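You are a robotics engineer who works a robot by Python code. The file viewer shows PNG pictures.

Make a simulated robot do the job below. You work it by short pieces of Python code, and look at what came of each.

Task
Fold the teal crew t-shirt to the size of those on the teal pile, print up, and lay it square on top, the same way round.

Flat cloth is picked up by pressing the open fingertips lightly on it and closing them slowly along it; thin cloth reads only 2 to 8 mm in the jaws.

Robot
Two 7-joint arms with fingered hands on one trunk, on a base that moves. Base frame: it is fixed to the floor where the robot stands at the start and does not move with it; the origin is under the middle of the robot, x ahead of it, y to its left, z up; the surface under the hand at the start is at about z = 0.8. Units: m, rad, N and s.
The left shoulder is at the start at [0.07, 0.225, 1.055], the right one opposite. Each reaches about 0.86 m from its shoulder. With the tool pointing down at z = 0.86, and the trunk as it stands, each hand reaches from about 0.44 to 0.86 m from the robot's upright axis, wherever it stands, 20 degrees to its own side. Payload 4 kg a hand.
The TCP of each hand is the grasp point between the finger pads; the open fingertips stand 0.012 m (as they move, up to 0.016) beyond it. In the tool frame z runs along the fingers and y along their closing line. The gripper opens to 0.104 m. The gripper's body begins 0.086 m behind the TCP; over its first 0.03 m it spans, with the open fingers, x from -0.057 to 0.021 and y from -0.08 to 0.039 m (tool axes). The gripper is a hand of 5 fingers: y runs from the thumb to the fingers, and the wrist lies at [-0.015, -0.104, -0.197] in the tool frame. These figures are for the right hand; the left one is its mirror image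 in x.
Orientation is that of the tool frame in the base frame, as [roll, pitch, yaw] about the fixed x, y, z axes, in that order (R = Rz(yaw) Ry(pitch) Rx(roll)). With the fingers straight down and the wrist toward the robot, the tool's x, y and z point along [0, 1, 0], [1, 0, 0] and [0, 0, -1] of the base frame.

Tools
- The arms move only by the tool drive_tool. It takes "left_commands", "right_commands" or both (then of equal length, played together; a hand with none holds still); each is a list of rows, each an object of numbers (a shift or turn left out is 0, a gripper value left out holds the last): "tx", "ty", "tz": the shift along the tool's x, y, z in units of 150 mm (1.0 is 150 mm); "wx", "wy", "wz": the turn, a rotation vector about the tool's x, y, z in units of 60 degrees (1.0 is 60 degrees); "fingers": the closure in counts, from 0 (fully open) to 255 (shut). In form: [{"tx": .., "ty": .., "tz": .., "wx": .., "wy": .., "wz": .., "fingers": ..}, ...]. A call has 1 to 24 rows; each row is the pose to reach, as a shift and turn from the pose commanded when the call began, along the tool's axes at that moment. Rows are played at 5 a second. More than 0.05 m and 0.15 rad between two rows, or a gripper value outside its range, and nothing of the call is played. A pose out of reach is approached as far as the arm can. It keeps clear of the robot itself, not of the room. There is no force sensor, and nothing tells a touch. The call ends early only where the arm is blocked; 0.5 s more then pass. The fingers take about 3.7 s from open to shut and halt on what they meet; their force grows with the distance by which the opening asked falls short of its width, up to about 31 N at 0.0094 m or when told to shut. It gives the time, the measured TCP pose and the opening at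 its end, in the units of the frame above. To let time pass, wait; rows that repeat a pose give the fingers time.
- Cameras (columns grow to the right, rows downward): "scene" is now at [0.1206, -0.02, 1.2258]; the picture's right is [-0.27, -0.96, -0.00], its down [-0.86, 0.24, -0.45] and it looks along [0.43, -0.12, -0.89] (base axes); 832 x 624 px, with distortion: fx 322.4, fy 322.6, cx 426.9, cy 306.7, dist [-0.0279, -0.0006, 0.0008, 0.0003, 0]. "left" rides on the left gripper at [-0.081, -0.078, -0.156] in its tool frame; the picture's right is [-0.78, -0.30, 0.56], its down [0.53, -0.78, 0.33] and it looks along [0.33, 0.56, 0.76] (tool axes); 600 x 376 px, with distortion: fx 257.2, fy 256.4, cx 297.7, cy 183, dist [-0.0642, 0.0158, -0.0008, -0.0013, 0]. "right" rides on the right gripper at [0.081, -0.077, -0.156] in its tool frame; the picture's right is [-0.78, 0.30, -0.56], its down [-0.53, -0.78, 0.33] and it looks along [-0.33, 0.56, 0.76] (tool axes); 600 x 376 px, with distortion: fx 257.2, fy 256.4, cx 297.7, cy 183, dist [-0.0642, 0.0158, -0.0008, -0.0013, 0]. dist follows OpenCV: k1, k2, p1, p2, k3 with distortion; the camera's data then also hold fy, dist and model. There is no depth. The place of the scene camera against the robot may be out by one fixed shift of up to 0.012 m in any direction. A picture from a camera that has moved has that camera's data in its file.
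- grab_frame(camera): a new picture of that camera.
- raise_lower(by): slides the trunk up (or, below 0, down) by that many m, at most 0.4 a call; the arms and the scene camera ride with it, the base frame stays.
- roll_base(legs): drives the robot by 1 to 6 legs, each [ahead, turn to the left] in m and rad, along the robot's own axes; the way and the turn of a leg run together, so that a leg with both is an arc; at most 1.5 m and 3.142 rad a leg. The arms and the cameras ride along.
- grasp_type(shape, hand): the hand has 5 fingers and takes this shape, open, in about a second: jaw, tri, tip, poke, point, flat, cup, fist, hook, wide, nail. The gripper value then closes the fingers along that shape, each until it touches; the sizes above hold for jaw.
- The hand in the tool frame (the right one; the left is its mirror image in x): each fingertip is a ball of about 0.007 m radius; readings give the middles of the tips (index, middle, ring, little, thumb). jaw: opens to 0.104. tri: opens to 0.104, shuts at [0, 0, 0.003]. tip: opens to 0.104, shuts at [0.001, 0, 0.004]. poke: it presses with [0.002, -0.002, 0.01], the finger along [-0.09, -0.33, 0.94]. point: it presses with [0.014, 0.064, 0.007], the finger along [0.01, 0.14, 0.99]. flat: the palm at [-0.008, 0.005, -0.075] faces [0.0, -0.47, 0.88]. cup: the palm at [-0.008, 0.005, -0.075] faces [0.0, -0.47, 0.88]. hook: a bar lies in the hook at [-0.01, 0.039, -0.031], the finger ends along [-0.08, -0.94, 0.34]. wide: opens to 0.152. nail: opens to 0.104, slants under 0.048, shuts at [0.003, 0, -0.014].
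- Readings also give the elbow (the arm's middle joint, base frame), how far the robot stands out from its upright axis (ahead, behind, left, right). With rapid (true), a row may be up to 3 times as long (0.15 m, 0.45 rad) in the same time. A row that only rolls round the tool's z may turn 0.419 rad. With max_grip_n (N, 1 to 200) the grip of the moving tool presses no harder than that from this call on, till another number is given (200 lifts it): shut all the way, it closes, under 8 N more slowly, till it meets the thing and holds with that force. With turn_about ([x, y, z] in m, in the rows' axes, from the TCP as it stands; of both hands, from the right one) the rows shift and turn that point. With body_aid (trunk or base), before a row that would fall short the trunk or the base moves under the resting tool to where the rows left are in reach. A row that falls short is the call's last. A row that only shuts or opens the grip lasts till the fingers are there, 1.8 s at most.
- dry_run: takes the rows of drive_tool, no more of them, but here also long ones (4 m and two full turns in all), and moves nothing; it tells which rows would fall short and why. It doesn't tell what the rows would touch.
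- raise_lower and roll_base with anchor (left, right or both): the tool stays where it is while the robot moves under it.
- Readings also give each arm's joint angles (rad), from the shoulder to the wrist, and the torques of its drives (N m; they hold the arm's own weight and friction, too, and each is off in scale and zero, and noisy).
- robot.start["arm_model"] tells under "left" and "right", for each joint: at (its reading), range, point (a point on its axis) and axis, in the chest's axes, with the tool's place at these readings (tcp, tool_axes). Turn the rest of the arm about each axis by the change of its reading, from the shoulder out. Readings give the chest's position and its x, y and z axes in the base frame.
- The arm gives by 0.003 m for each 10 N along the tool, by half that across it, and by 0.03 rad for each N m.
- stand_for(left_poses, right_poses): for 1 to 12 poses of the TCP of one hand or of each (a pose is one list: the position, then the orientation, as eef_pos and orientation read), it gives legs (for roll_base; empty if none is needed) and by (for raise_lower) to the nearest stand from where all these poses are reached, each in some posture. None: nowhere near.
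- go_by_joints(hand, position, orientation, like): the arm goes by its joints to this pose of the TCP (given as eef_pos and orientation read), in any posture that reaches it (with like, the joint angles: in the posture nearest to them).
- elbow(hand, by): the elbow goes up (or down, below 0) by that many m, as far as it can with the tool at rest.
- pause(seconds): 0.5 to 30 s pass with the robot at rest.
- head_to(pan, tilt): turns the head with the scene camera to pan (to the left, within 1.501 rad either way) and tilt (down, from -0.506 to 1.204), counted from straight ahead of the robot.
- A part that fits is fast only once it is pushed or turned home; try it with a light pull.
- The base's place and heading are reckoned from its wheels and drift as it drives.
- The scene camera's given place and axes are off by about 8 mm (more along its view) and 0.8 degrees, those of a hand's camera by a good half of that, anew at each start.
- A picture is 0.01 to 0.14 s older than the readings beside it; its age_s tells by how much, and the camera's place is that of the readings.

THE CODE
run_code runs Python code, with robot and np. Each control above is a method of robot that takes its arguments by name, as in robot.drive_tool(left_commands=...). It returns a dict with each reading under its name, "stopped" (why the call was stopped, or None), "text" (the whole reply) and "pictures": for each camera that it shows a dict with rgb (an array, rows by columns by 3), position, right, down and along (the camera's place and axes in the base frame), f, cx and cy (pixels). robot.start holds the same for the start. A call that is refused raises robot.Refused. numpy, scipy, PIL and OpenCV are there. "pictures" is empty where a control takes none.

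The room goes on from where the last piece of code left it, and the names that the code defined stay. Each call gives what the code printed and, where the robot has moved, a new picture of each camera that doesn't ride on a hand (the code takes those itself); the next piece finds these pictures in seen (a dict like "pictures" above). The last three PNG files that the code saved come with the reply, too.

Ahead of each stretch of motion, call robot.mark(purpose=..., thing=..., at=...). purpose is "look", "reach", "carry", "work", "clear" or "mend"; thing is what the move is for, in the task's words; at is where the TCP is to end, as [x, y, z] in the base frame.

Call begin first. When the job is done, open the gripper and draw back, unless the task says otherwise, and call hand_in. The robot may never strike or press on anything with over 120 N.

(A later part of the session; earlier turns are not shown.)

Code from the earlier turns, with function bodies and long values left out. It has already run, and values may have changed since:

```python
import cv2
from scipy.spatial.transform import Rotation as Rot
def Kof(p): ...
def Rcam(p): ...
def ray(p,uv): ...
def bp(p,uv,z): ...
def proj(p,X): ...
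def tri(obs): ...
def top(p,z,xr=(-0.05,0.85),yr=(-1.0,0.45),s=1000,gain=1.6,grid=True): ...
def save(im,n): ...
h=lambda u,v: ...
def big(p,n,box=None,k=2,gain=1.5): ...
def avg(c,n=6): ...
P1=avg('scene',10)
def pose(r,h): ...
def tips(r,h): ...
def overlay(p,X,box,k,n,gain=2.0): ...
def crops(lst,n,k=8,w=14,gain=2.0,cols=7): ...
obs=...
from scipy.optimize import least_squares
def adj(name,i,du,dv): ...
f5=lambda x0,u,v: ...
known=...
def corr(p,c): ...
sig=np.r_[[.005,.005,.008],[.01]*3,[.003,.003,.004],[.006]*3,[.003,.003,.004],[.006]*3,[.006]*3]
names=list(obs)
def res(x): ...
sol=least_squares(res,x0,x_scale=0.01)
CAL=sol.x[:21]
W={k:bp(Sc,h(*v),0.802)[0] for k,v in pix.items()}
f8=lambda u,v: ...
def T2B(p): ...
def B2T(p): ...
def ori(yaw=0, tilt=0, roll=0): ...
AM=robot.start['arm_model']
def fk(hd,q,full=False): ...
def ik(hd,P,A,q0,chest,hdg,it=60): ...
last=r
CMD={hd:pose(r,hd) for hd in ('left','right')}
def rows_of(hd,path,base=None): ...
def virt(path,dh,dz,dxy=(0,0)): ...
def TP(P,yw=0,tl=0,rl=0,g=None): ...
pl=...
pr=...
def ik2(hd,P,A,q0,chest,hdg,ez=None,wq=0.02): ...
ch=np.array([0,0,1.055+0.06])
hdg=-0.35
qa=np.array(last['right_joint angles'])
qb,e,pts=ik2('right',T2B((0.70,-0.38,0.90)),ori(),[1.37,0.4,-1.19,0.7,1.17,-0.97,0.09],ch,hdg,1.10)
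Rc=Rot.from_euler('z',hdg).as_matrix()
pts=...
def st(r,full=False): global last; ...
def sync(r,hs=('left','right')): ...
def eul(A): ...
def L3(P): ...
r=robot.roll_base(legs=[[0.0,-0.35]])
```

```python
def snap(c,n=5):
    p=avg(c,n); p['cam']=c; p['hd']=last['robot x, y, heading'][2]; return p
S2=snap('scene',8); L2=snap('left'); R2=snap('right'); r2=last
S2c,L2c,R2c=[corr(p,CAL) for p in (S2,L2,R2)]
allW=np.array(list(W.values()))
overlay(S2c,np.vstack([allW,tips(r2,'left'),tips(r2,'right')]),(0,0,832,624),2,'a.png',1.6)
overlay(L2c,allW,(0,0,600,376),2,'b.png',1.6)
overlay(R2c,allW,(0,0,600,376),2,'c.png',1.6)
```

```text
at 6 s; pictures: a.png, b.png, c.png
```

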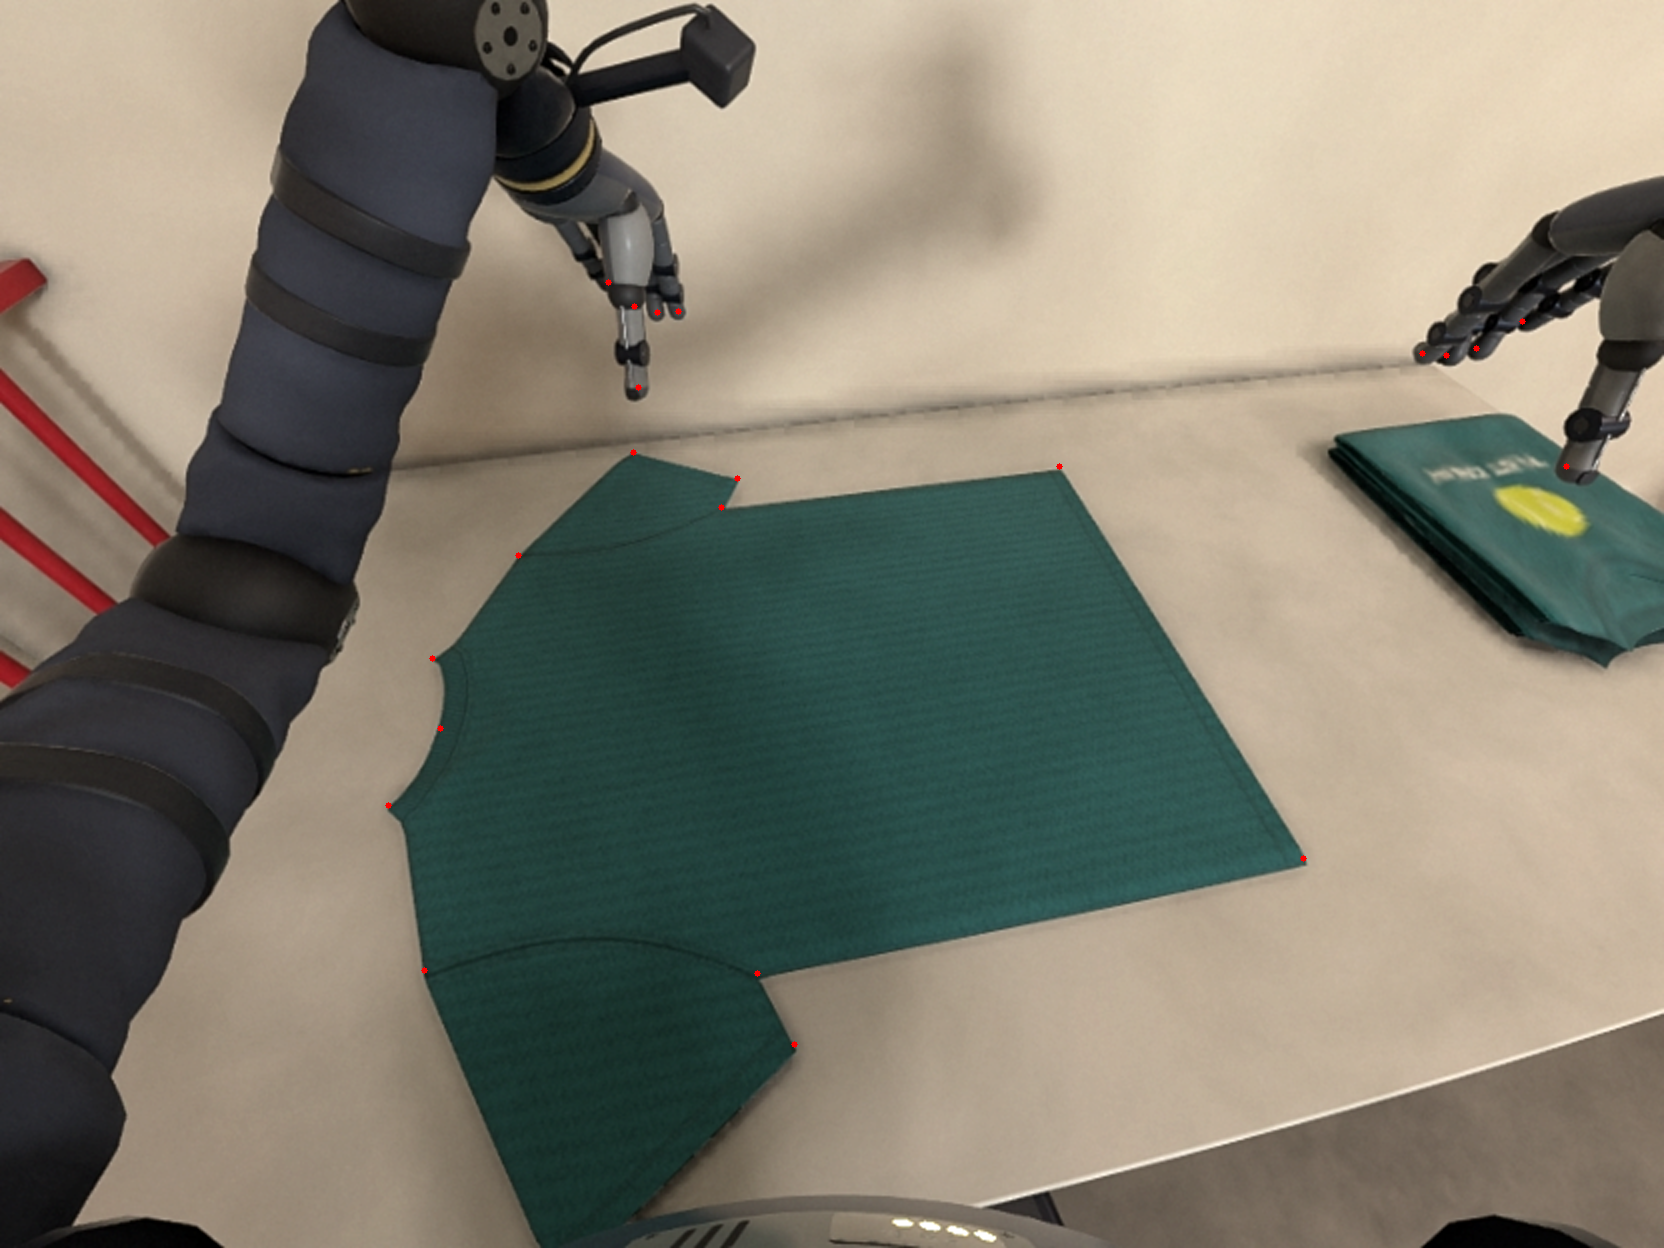

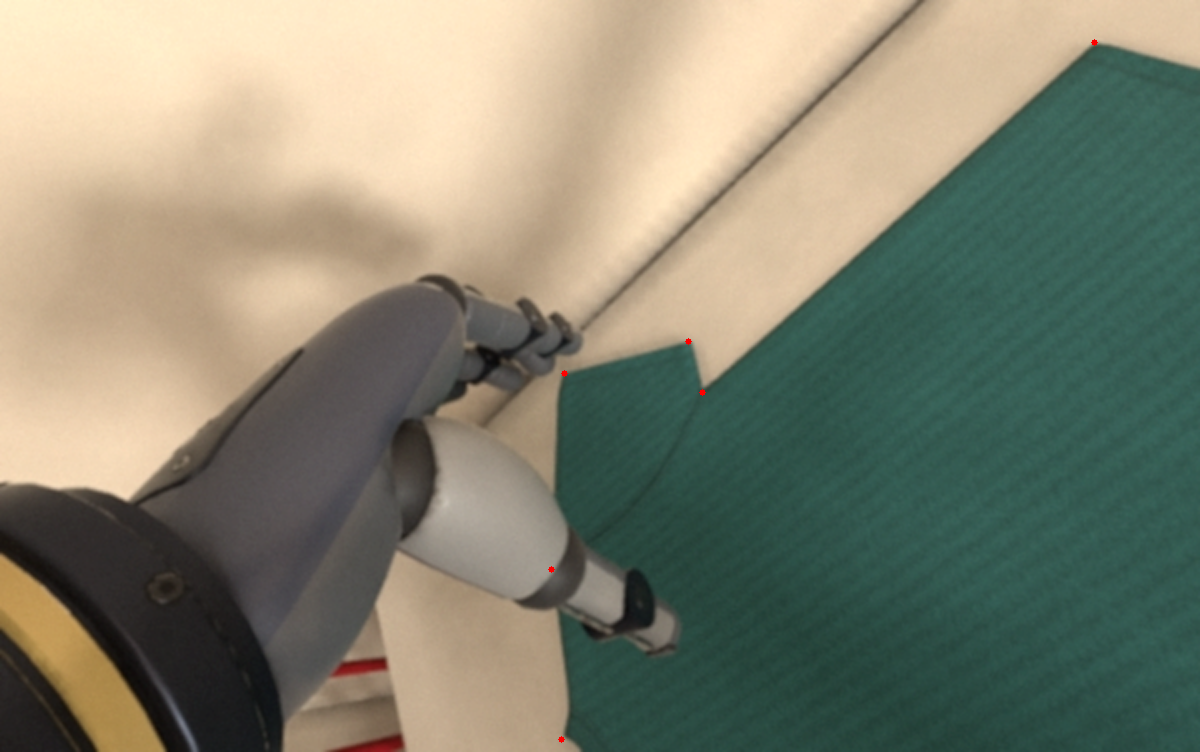

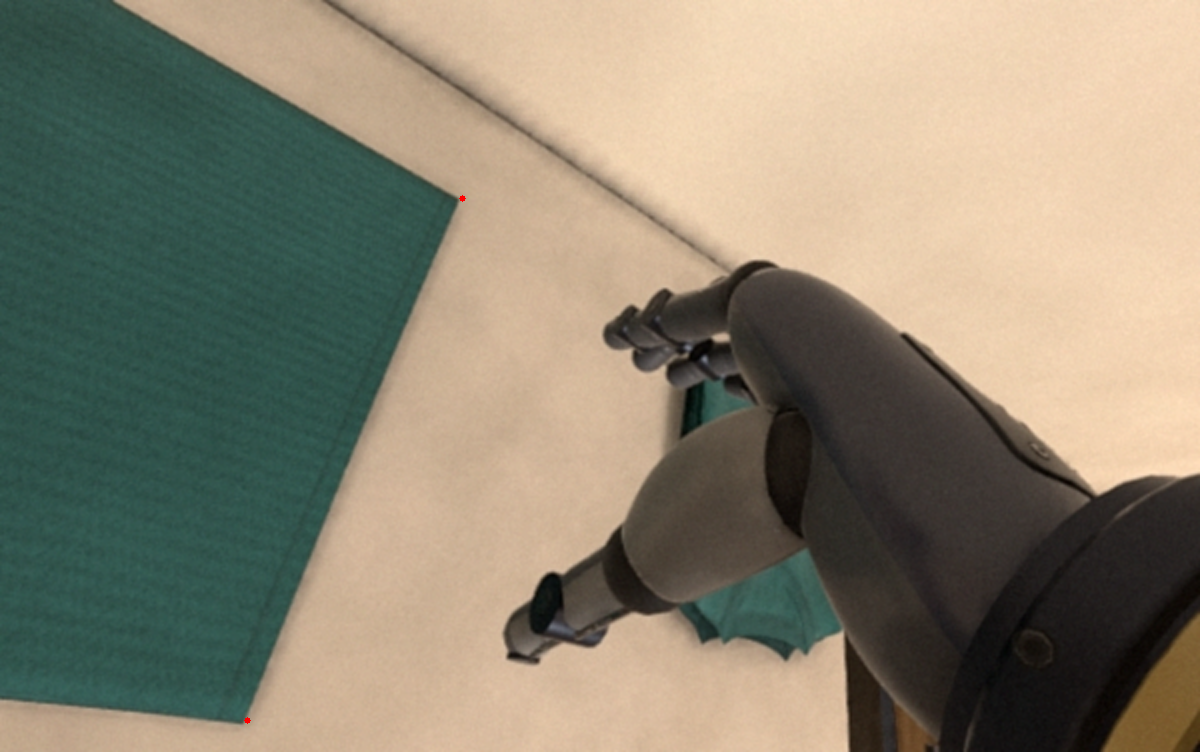

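```python
obs['armpitF']+=[(S2,h(722,509)),(L2,h(702,393))]
obs['slvlowF']+=[(S2,h(738,480)),(L2,h(692,341))]
obs['slvtopF']+=[(S2,h(634,454)),(L2,h(564,374))]
obs['hemF']+=[(S2,h(1062,470)),(L2,h(1097,43)),(R2,h(460,199))]
obs['collarF']+=[(S2,h(434,659)),(L2,h(564,738))]
obs['hemN']+=[(S2,h(1307,864)),(R2,h(246,723))]
obs['armpitN']+=[(S2,h(757,978))]
obs['shF']+=[(S2,h(520,556))]
t2L=tips(r2,'left'); t2R=tips(r2,'right')
known+=[(S2,t2L[0],h(678,311)),(S2,t2L[1],h(657,313)),(S2,t2L[4],h(637,388)),(S2,t2R[0],h(1423,353)),(S2,t2R[4],h(1576,467))]
crops([o for v in obs.values() for o in v if o[0] is S2 or o[0] is L2 or o[0] is R2]+[(k[0],k[2]) for k in known[-5:]],'a.png')
def res(x):
    c=x[:21]; z=x[21]; bo=x[22:25]; pts=x[25:].reshape(-1,3); e=[c/sig,bo/np.array([.003,.003,.004])]
    for p,X,uv in known: e.append((proj(corr(p,c),X)[0]-uv)/1.5)
    for n,X in zip(names,pts):
        e.append([(X[2]-z)/0.002])
        for p,uv in obs[n]:
            X2=Rot.from_euler('z',bo[2]).apply(X)+[bo[0],bo[1],0] if p.get('hd',0)<-0.1 else X
            e.append((proj(corr(p,c),X2)[0]-uv)/0.7)
    return np.concatenate(e)
x0=np.r_[sol.x[:22],0,0,0,sol.x[22:]]
sol2=least_squares(res,x0,x_scale=0.01); CAL=sol2.x[:21]; print(CAL,sol2.x[21:25],sol2.cost)
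for n,X in zip(names,sol2.x[25:].reshape(-1,3)): print(n,B2T(Rot.from_euler('z',sol2.x[24]).apply(X)+[*sol2.x[22:24],0]))
big(S2,'b.png',(650,190,832,345),7,2.0); big(R2,'c.png',(320,170,440,345),6,2.0)
```

```text
[ 0.0069  0.0063  0.0068 -0.0076 -0.0002  0.0103 -0.0001  0.0002 -0.0013  0.0048  0.0058  0.0103  0.0007  0.001   0.0031 -0.0013  0.0061 -0.0007
  0.0022 -0.0033 -0.0047] [ 0.8025 -0.0011 -0.0001 -0.0021] 25.442056486774707
armpitF [0.7494 0.0148 0.8021]
slvlowF [ 0.7971 -0.0069  0.8038]
slvtopF [0.8834 0.1256 0.8021]
hemF [ 0.746  -0.4033  0.8033]
collarF [0.5783 0.3021 0.8021]
hemN [ 0.2494 -0.4008  0.8022]
armpitN [0.2489 0.016  0.8023]
shF [0.7117 0.2412 0.8019]
at 6 s; pictures: a.png, b.png, c.png
```

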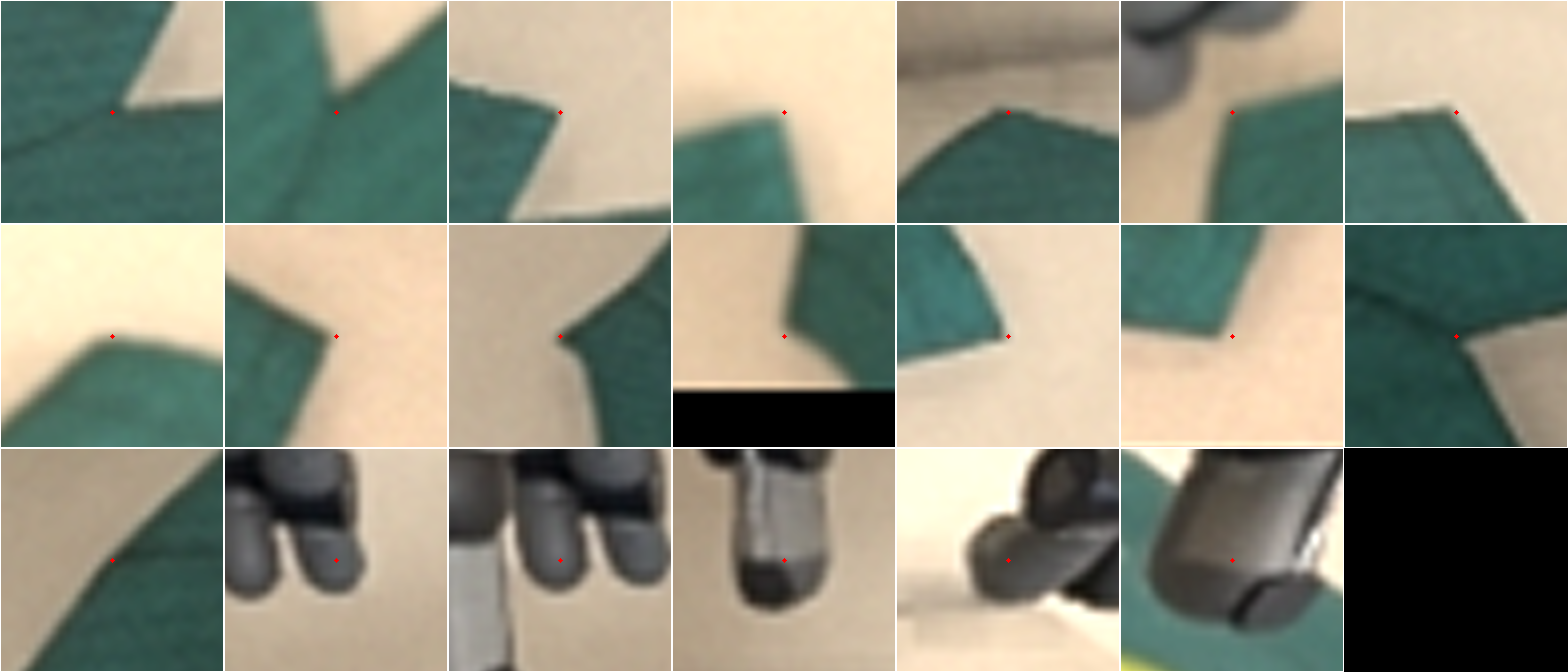

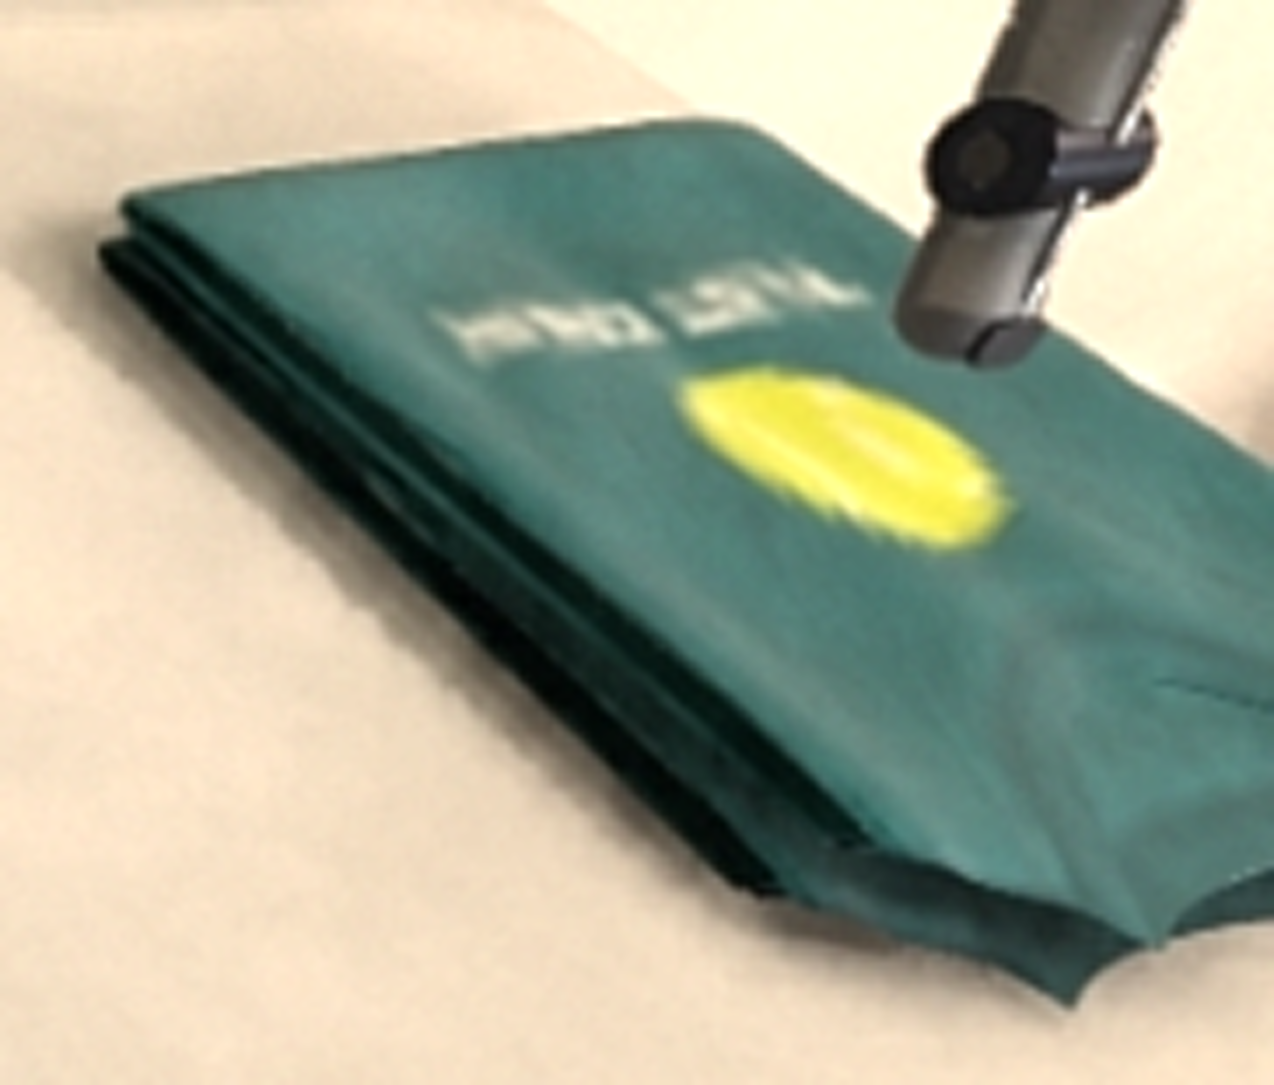

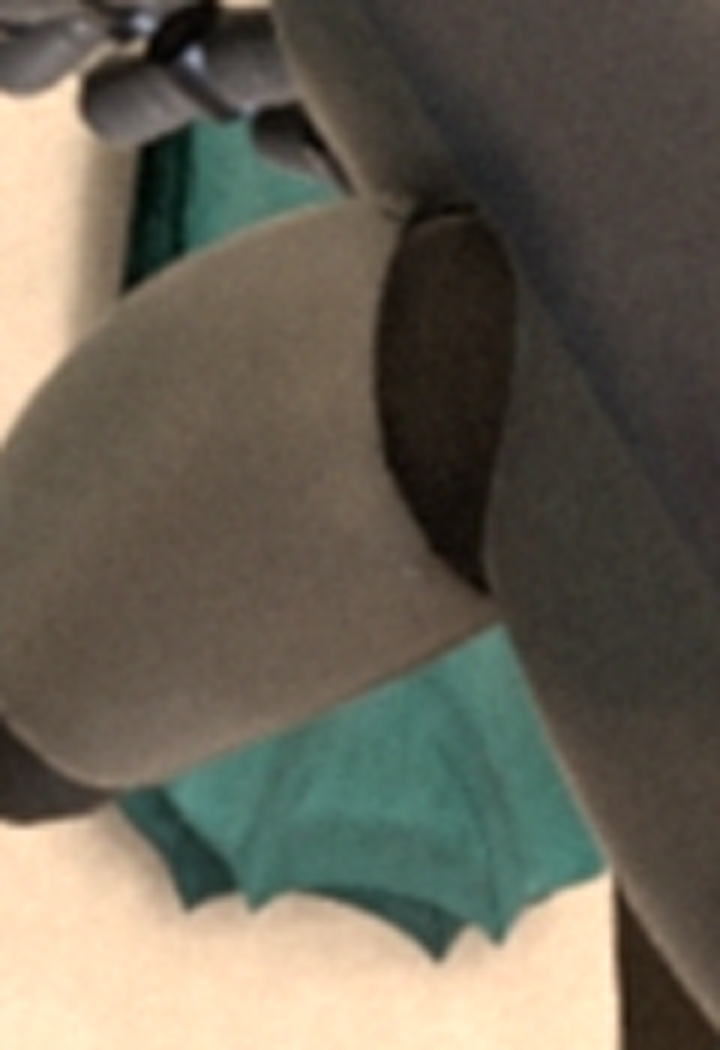

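```python
P1c,S2c,R2c=[corr(p,CAL) for p in (P1,S2,R2)]
f7=lambda u,v:(650+u/7-.5,190+v/7-.5); f6=lambda u,v:(320+u/6-.5,170+v/6-.5)
for n,o in [('topcolL',[(P1c,f8(1135,675)),(S2c,f7(1160,948)),(R2c,f6(252,912))]),('topcolR',[(P1c,f8(1322,512)),(R2c,f6(500,945))]),
  ('botcolL',[(P1c,f8(1112,748)),(S2c,f7(1073,1008)),(R2c,f6(189,912))]),('botcolR',[(P1c,f8(1318,588)),(R2c,f6(439,963))]),('topNR',[(P1c,f8(1308,385)),(R2c,f6(608,872))])]:
    X,e=tri(o); print(n,B2T(X),e)
for z in (0.83,0.84):
    print(z,[B2T(bp(S2c,f7(*uv),z)[0]) for uv in [(120,205),(735,120),(865,845)]],[B2T(bp(P1c,f8(*uv),z)[0]) for uv in [(152,375),(580,160),(920,682),(1308,385)]])
print([B2T(bp(S2c,f7(*uv),0.808)[0]) for uv in [(98,255),(760,893)]])
```

```text
topcolL [ 0.3621 -0.8172  0.826 ] [0.0036, 0.0024, 0.0017]
topcolR [ 0.3682 -0.959   0.8282] [0.002, 0.002]
botcolL [ 0.3592 -0.8074  0.8048] [0.0028, 0.002, 0.0014]
botcolR [ 0.3583 -0.949   0.8069] [0.0013, 0.0013]
topNR [ 0.403  -1.0118  0.8448] [0.0016, 0.0016]
0.83 [array([ 0.7125, -0.7506,  0.83  ]), array([ 0.7235, -1.0333,  0.83  ]), array([ 0.404 , -0.7586,  0.83  ])] [array([ 0.7187, -0.7512,  0.83  ]), array([ 0.7309, -1.0356,  0.83  ]), array([ 0.4073, -0.7569,  0.83  ]), array([ 0.414 , -1.0438,  0.83  ])]
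0.84 [array([ 0.7002, -0.7351,  0.84  ]), array([ 0.7109, -1.0118,  0.84  ]), array([ 0.3984, -0.743 ,  0.84  ])] [array([ 0.7042, -0.7347,  0.84  ]), array([ 0.7161, -1.0122,  0.84  ]), array([ 0.4003, -0.7403,  0.84  ]), array([ 0.4068, -1.0201,  0.84  ])]
[array([ 0.7125, -0.7548,  0.808 ]), array([ 0.4072, -0.7461,  0.808 ])]
at 6 s; pictures: none, as the robot has not moved
```

```python
from scipy.interpolate import PchipInterpolator, CubicSpline
GR={'left':0.,'right':0.}
def path(hd,wps,n,ts=None,ease=True,kind='pchip'):
    # wps: (P,A,g) way points after the commanded pose
    P0_,A0=CMD[hd]; Ps=[P0_]+[w[0] for w in wps]; As=[A0]+[w[1] for w in wps]; gs=[GR[hd]]
    for w in wps: gs.append(gs[-1] if len(w)<3 or w[2] is None else w[2])
    Ps=np.array(Ps); Am=As[len(As)//2]; rv=np.array([Rot.from_matrix(Am.T@A).as_rotvec() for A in As])
    if ts is None:
        d=np.linalg.norm(np.diff(Ps,axis=0),axis=1)+0.15*np.linalg.norm(np.diff(rv,axis=0),axis=1)+1e-4; ts=np.r_[0,np.cumsum(d)]/d.sum()
    else: ts=np.r_[0,ts]
    u=np.arange(1,n+1)/n
    if ease: u=0.5*u+0.5*(3*u*u-2*u**3)
    f=PchipInterpolator(ts,np.c_[Ps,rv,gs]); v=f(u)
    return [(x[:3],Am@Rot.from_rotvec(x[3:6]).as_matrix(),x[6]) for x in v]
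def steps(hd,pp):
    Ps=[CMD[hd][0]]+[p[0] for p in pp]; As=[CMD[hd][1]]+[p[1] for p in pp]
    return max(np.linalg.norm(np.diff(Ps,axis=0),axis=1)),max(Rot.from_matrix(a.T@b).magnitude() for a,b in zip(As,As[1:]))
def dry(left=None,right=None):
    kw={hd+'_commands':rows_of(hd,pp) for hd,pp in (('left',left),('right',right)) if pp}
    d=robot.dry_run(**kw); print('\n'.join(l for l in d['text'].split('\n') if 'fingertips' not in l))
    for hd,pp in (('left',left),('right',right)):
        if pp: print(hd,'max step',np.round(steps(hd,pp),3))
def go(left=None,right=None,full=False,**kw):
    for hd,pp in (('left',left),('right',right)):
        if pp: kw[hd+'_commands']=rows_of(hd,pp)
    r=robot.drive_tool(**kw)
    for hd,pp in (('left',left),('right',right)):
        if pp:
            CMD[hd]=(np.array(pp[-1][0]),pp[-1][1])
            if len(pp[-1])>2 and pp[-1][2] is not None: GR[hd]=pp[-1][2]
    st(r,full)
    if r['stopped']: print(r['text'])
    return r
tgt=TP((0.70,-0.38,0.92))
qb,e,pts=ik2('right',tgt[0],tgt[1],qb,ch,-0.347,1.10); print(qb,e)
robot.mark(purpose="reach",thing="far hem corner of the teal t-shirt",at=L3(tgt[0]))
r=robot.go_by_joints(hand='right',position=L3(tgt[0]),orientation=eul(tgt[1]),like=[float(x) for x in qb])
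CMD['right']=tgt[:2]; st(r,True)
```

```text
[ 1.5101  0.5547 -1.4252  0.9424  1.3159 -1.0015  0.2443] 4.17738224616496e-07
t 9.8 stopped None base [-0.0025, 0.0005, -0.347] chest [0.0001, 0.0, 1.1156]
  left T [0.6091 0.0276 1.0735] err [-0.1 -0.4  0.2] [-0.    -0.001 -0.   ] w 0.1037 elbow [0.43 0.25 1.04] q [1.272, 0.326, -0.604, 1.691, 0.646, -2.011, 0.682]
     tips [[-0.0061, 0.0573, 0.0031], [0.0113, 0.0593, 0.0045], [0.0282, 0.0604, 0.0003], [0.0429, 0.0569, -0.0194], [-0.0002, -0.0589, 0.0023]] tq [16.07, -0.45, 5.14, 2.76, -0.5, 0.26, -0.01]
  right T [ 0.7005 -0.3794  0.9201] err [0.5 0.6 0.1] [0.    0.002 0.001] w 0.1037 elbow [ 0.29 -0.44  1.09] q [1.478, 0.548, -1.353, 0.939, 1.267, -1.03, 0.234]
     tips [[0.0059, 0.0579, 0.0032], [-0.0112, 0.0591, 0.0045], [-0.0284, 0.0592, -0.0001], [-0.0432, 0.0573, -0.0186], [0.0005, -0.0587, 0.002]] tq [20.91, 1.07, 6.29, 1.54, -0.28, 0.87, 0.0]
at 10 s; pictures: scene
```

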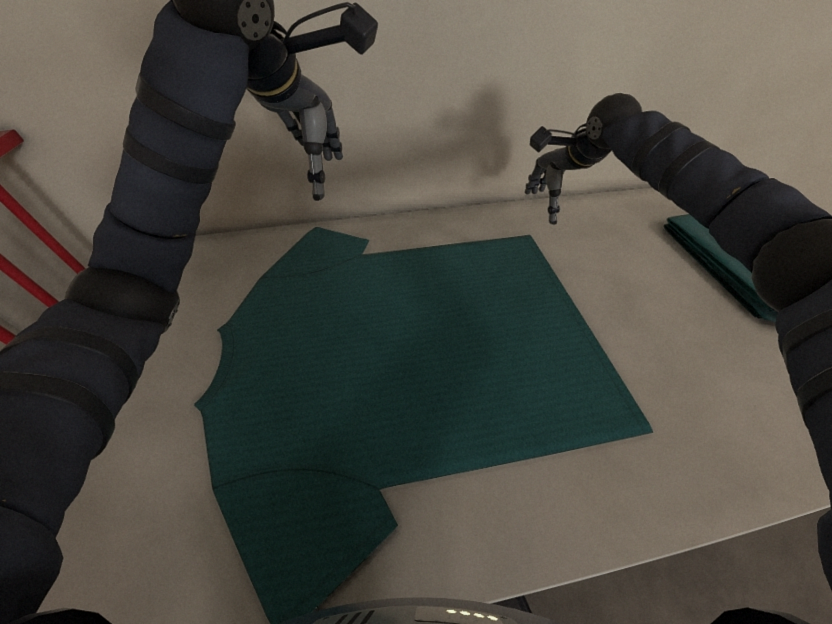

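```python
pl=path('left',[TP((0.77,0.10,0.92),g=140),TP((0.826,0.12,0.832),g=150)],15)
pr=path('right',[TP((0.714,-0.382,0.87),g=150),TP((0.716,-0.382,0.832),g=165)],15,ts=[0.65,1])
dry(pl,pr)
robot.mark(purpose="reach",thing="far sleeve and far hem corner of the teal t-shirt",at=L3(pl[-1][0]))
r=go(pl,pr,True)
def views(name='h.png',k=2,gain=1.7,n=3):
    ps=[corr(snap(c,n),CAL) for c in ('left','right')]
    ims=[cv2.resize(np.clip(p['rgb']*float(gain),0,255).astype(np.uint8),None,fx=k,fy=k,interpolation=cv2.INTER_CUBIC) for p in ps]
    save(np.vstack(ims),name); return ps
Lc,Rc_=views()
```

```text
every row is in reach
left max step [0.028 0.024]
right max step [0.008 0.   ]
t 13.3 stopped None base [-0.0025, 0.0005, -0.347] chest [0.0003, -0.0001, 1.1158]
  left T [0.8256 0.1196 0.8325] err [-0.4 -0.4  0.5] [0.001 0.004 0.001] w 0.0428 elbow [0.42 0.22 1.02] q [1.225, 0.253, -0.757, 0.593, 0.557, -1.045, 0.396]
     tips [[-0.0056, 0.0292, 0.0032], [0.0109, 0.029, 0.004], [0.027, 0.0289, 0.0], [0.0435, 0.0308, -0.0126], [0.0005, -0.0285, 0.0027]] tq [19.86, -0.03, 3.25, 5.09, -0.37, 0.45, -0.05]
  right T [ 0.7163 -0.382   0.8316] err [ 0.3  0.  -0.4] [ 0.003  0.001 -0.001] w 0.0379 elbow [ 0.3  -0.41  1.05] q [1.344, 0.45, -1.33, 0.745, 1.251, -0.873, 0.134]
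     tips [[0.0053, 0.0253, 0.0041], [-0.011, 0.0254, 0.0042], [-0.0276, 0.0269, 0.0], [-0.0417, 0.028, -0.0131], [-0.0002, -0.0263, 0.0031]] tq [21.76, 1.38, 4.84, 1.85, -0.09, 0.79, -0.06]
at 13 s; pictures: scene, h.png
```

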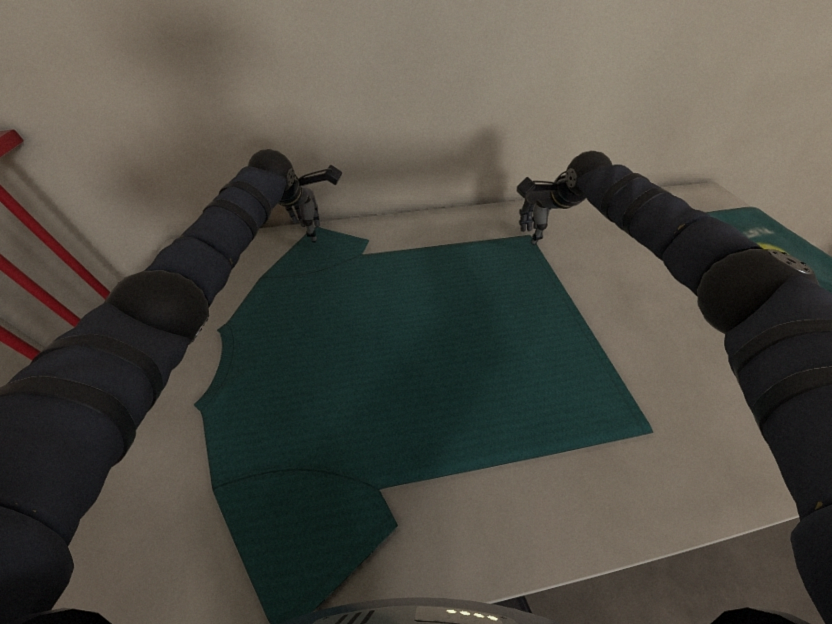

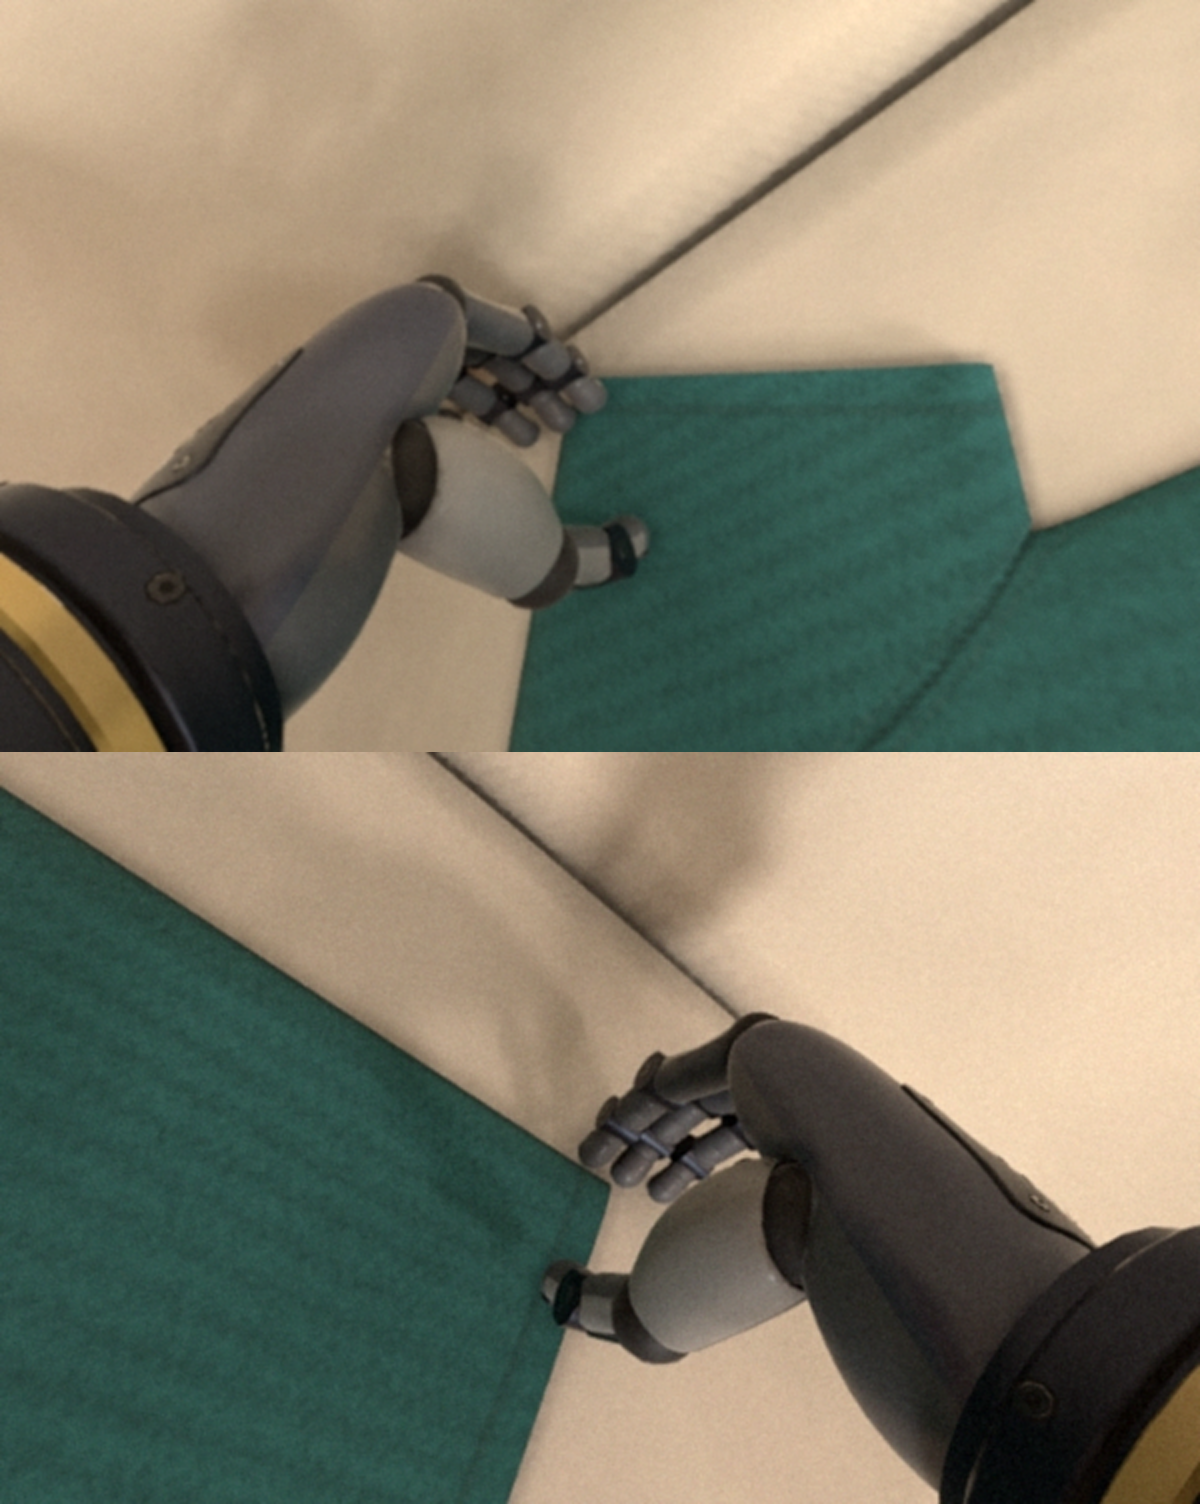

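```python
L2c=corr(L2,CAL)
print('hem',B2T(bp(Rc_,h(610,435),0.8025)[0]), B2T(tri([(Rc_,h(610,435)),(R2c,h(459,199)),(L2c,h(1096,43))])[0]))
print('armpit',B2T(bp(Lc,h(1030,532),0.8025)[0]),B2T(tri([(Lc,h(1030,532)),(L2c,h(702,391)),(S2c,h(724,508))])[0]))
print('cuff',B2T(bp(Lc,[h(993,364),h(610,377),h(565,435)],0.8025)))
print(B2T(tips(r,'left')),B2T(tips(r,'right')))
robot.mark(purpose="reach",thing="far sleeve and far hem corner of the teal t-shirt",at=L3(T2B((0.826,0.12,0.810))))
pl=path('left',[TP((0.826,0.12,0.810),0,-1)],5); pr=path('right',[TP((0.715,-0.382,0.810),0,-1)],5)
r=go(pl,pr,True)
print(B2T(tips(r,'left')),B2T(tips(r,'right')))
Lc,Rc_=views()
```

```text
hem [ 0.7472 -0.4027  0.8025] [ 0.746  -0.4017  0.8045]
armpit [0.7507 0.014  0.8025] [0.7506 0.0144 0.8018]
cuff [[ 0.7964 -0.0078  0.8025]
 [ 0.8743  0.1136  0.8025]
 [ 0.8615  0.1459  0.8025]]
[[0.8548 0.114  0.8292]
 [0.8546 0.1305 0.8284]
 [0.8545 0.1466 0.8324]
 [0.8564 0.1631 0.845 ]
 [0.7971 0.1201 0.8299]] [[ 0.7416 -0.3767  0.8275]
 [ 0.7417 -0.393   0.8273]
 [ 0.7432 -0.4096  0.8315]
 [ 0.7443 -0.4237  0.8445]
 [ 0.69   -0.3822  0.8285]]
t 14.9 stopped None base [-0.0025, 0.0005, -0.347] chest [-0.0012, 0.0004, 1.1159]
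  left T [0.8263 0.1195 0.8142] err [ 0.3 -0.5  4.2] [ 0.    -0.009  0.001] w 0.0432 elbow [0.42 0.21 1.02] q [1.227, 0.222, -0.754, 0.503, 0.557, -0.986, 0.37]
     tips [[-0.0056, 0.0292, 0.0032], [0.0106, 0.0279, 0.004], [0.027, 0.0289, 0.0], [0.0435, 0.0308, -0.0126], [0.0005, -0.0285, 0.0027]] tq [17.76, -0.98, 2.51, 3.74, 0.03, -0.17, -0.17]
  right T [ 0.7152 -0.3817  0.8138] err [0.2 0.3 3.8] [-0.003 -0.003 -0.001] w 0.0381 elbow [ 0.31 -0.4   1.04] q [1.319, 0.421, -1.325, 0.689, 1.253, -0.855, 0.103]
     tips [[0.0053, 0.0253, 0.0041], [-0.0112, 0.0254, 0.0041], [-0.0276, 0.0269, 0.0], [-0.0417, 0.028, -0.0131], [-0.0002, -0.0263, 0.0031]] tq [17.65, 1.36, 3.08, 1.63, -0.07, 0.11, -0.01]
[[0.8555 0.114  0.8107]
 [0.8542 0.1302 0.81  ]
 [0.8552 0.1466 0.814 ]
 [0.8572 0.163  0.8266]
 [0.7978 0.12   0.8117]] [[ 0.7405 -0.3764  0.8093]
 [ 0.7405 -0.3929  0.8094]
 [ 0.7421 -0.4093  0.8135]
 [ 0.7434 -0.4233  0.8266]
 [ 0.6889 -0.3818  0.8111]]
at 15 s; pictures: scene, h.png
```

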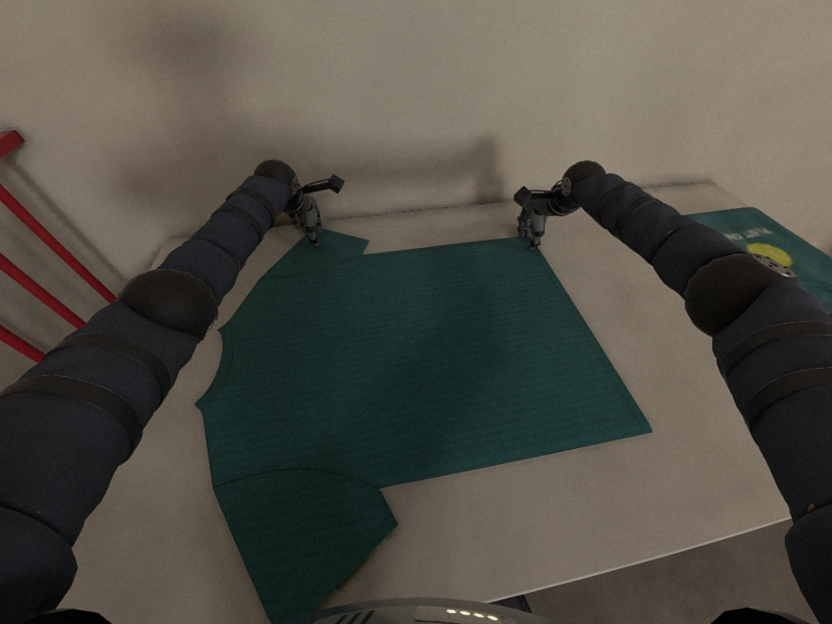

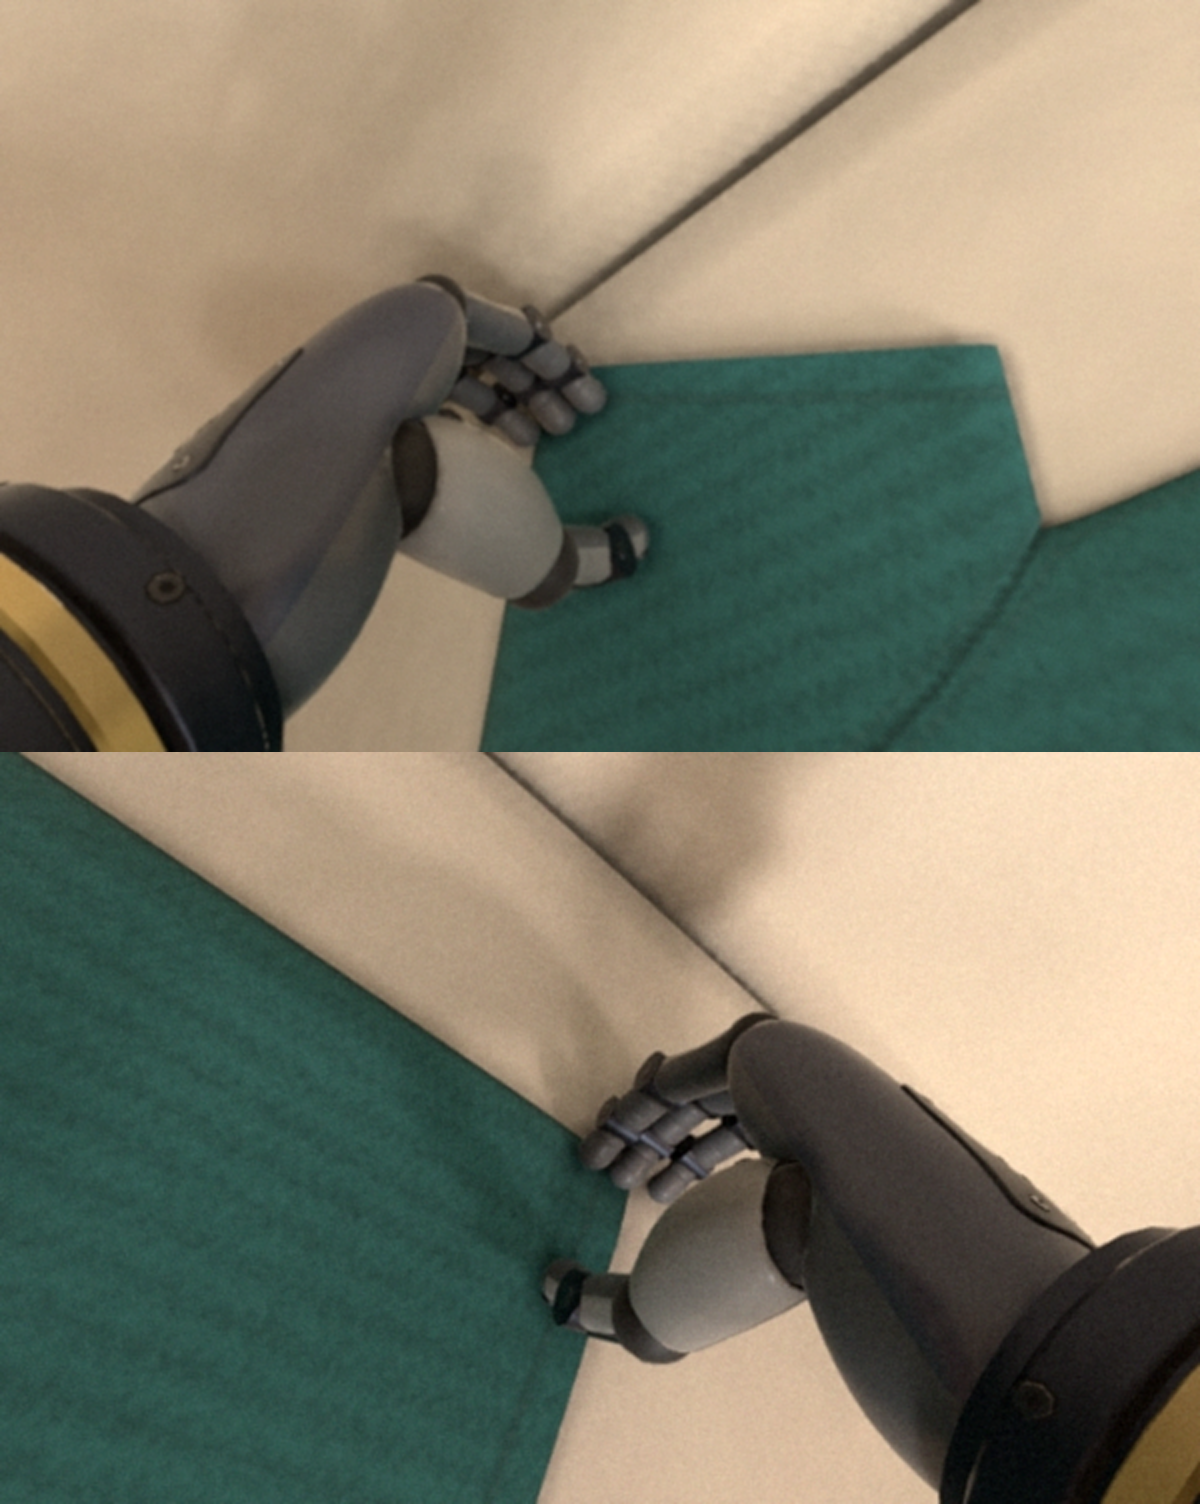

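```python
robot.mark(purpose="reach",thing="far sleeve and far hem corner of the teal t-shirt",at=L3(T2B((0.812,0.12,0.810))))
pl=path('left',[TP((0.812,0.12,0.810),0,-1,g=255)],11,ease=False); pr=path('right',[TP((0.703,-0.382,0.810),0,-1,g=255)],11,ease=False)
r=go(pl+pl[-1:],pr+pr[-1:],True)
Lc,Rc_=views()
```

```text
t 17.8 stopped None base [-0.0026, 0.0005, -0.347] chest [-0.0012, 0.0001, 1.1145]
  left T [0.8117 0.1194 0.814 ] err [-0.3 -0.6  4. ] [ 0.002 -0.005  0.001] w 0.0 elbow [0.42 0.24 1.  ] q [1.162, 0.283, -0.756, 0.686, 0.539, -1.068, 0.435]
     tips [[-0.007, 0.0044, 0.004], [0.0121, 0.0032, 0.0033], [0.0272, 0.0016, 0.0011], [0.0432, 0.0033, -0.0119], [0.0007, 0.0107, -0.0032]] tq [16.36, -0.15, 3.43, 4.05, -0.14, -0.3, -0.09]
  right T [ 0.7025 -0.3823  0.8124] err [-0.5 -0.3  2.4] [-0.003 -0.004 -0.001] w 0.0026 elbow [ 0.29 -0.42  1.04] q [1.325, 0.489, -1.382, 0.813, 1.253, -0.848, 0.187]
     tips [[0.007, 0.0069, 0.0033], [-0.0109, 0.0052, 0.0024], [-0.0281, 0.0043, 0.0], [-0.0429, 0.0058, -0.0121], [-0.0002, 0.0071, -0.0029]] tq [18.37, 0.98, 3.97, 1.35, 0.03, 0.35, -0.07]
at 18 s; pictures: scene, h.png
```

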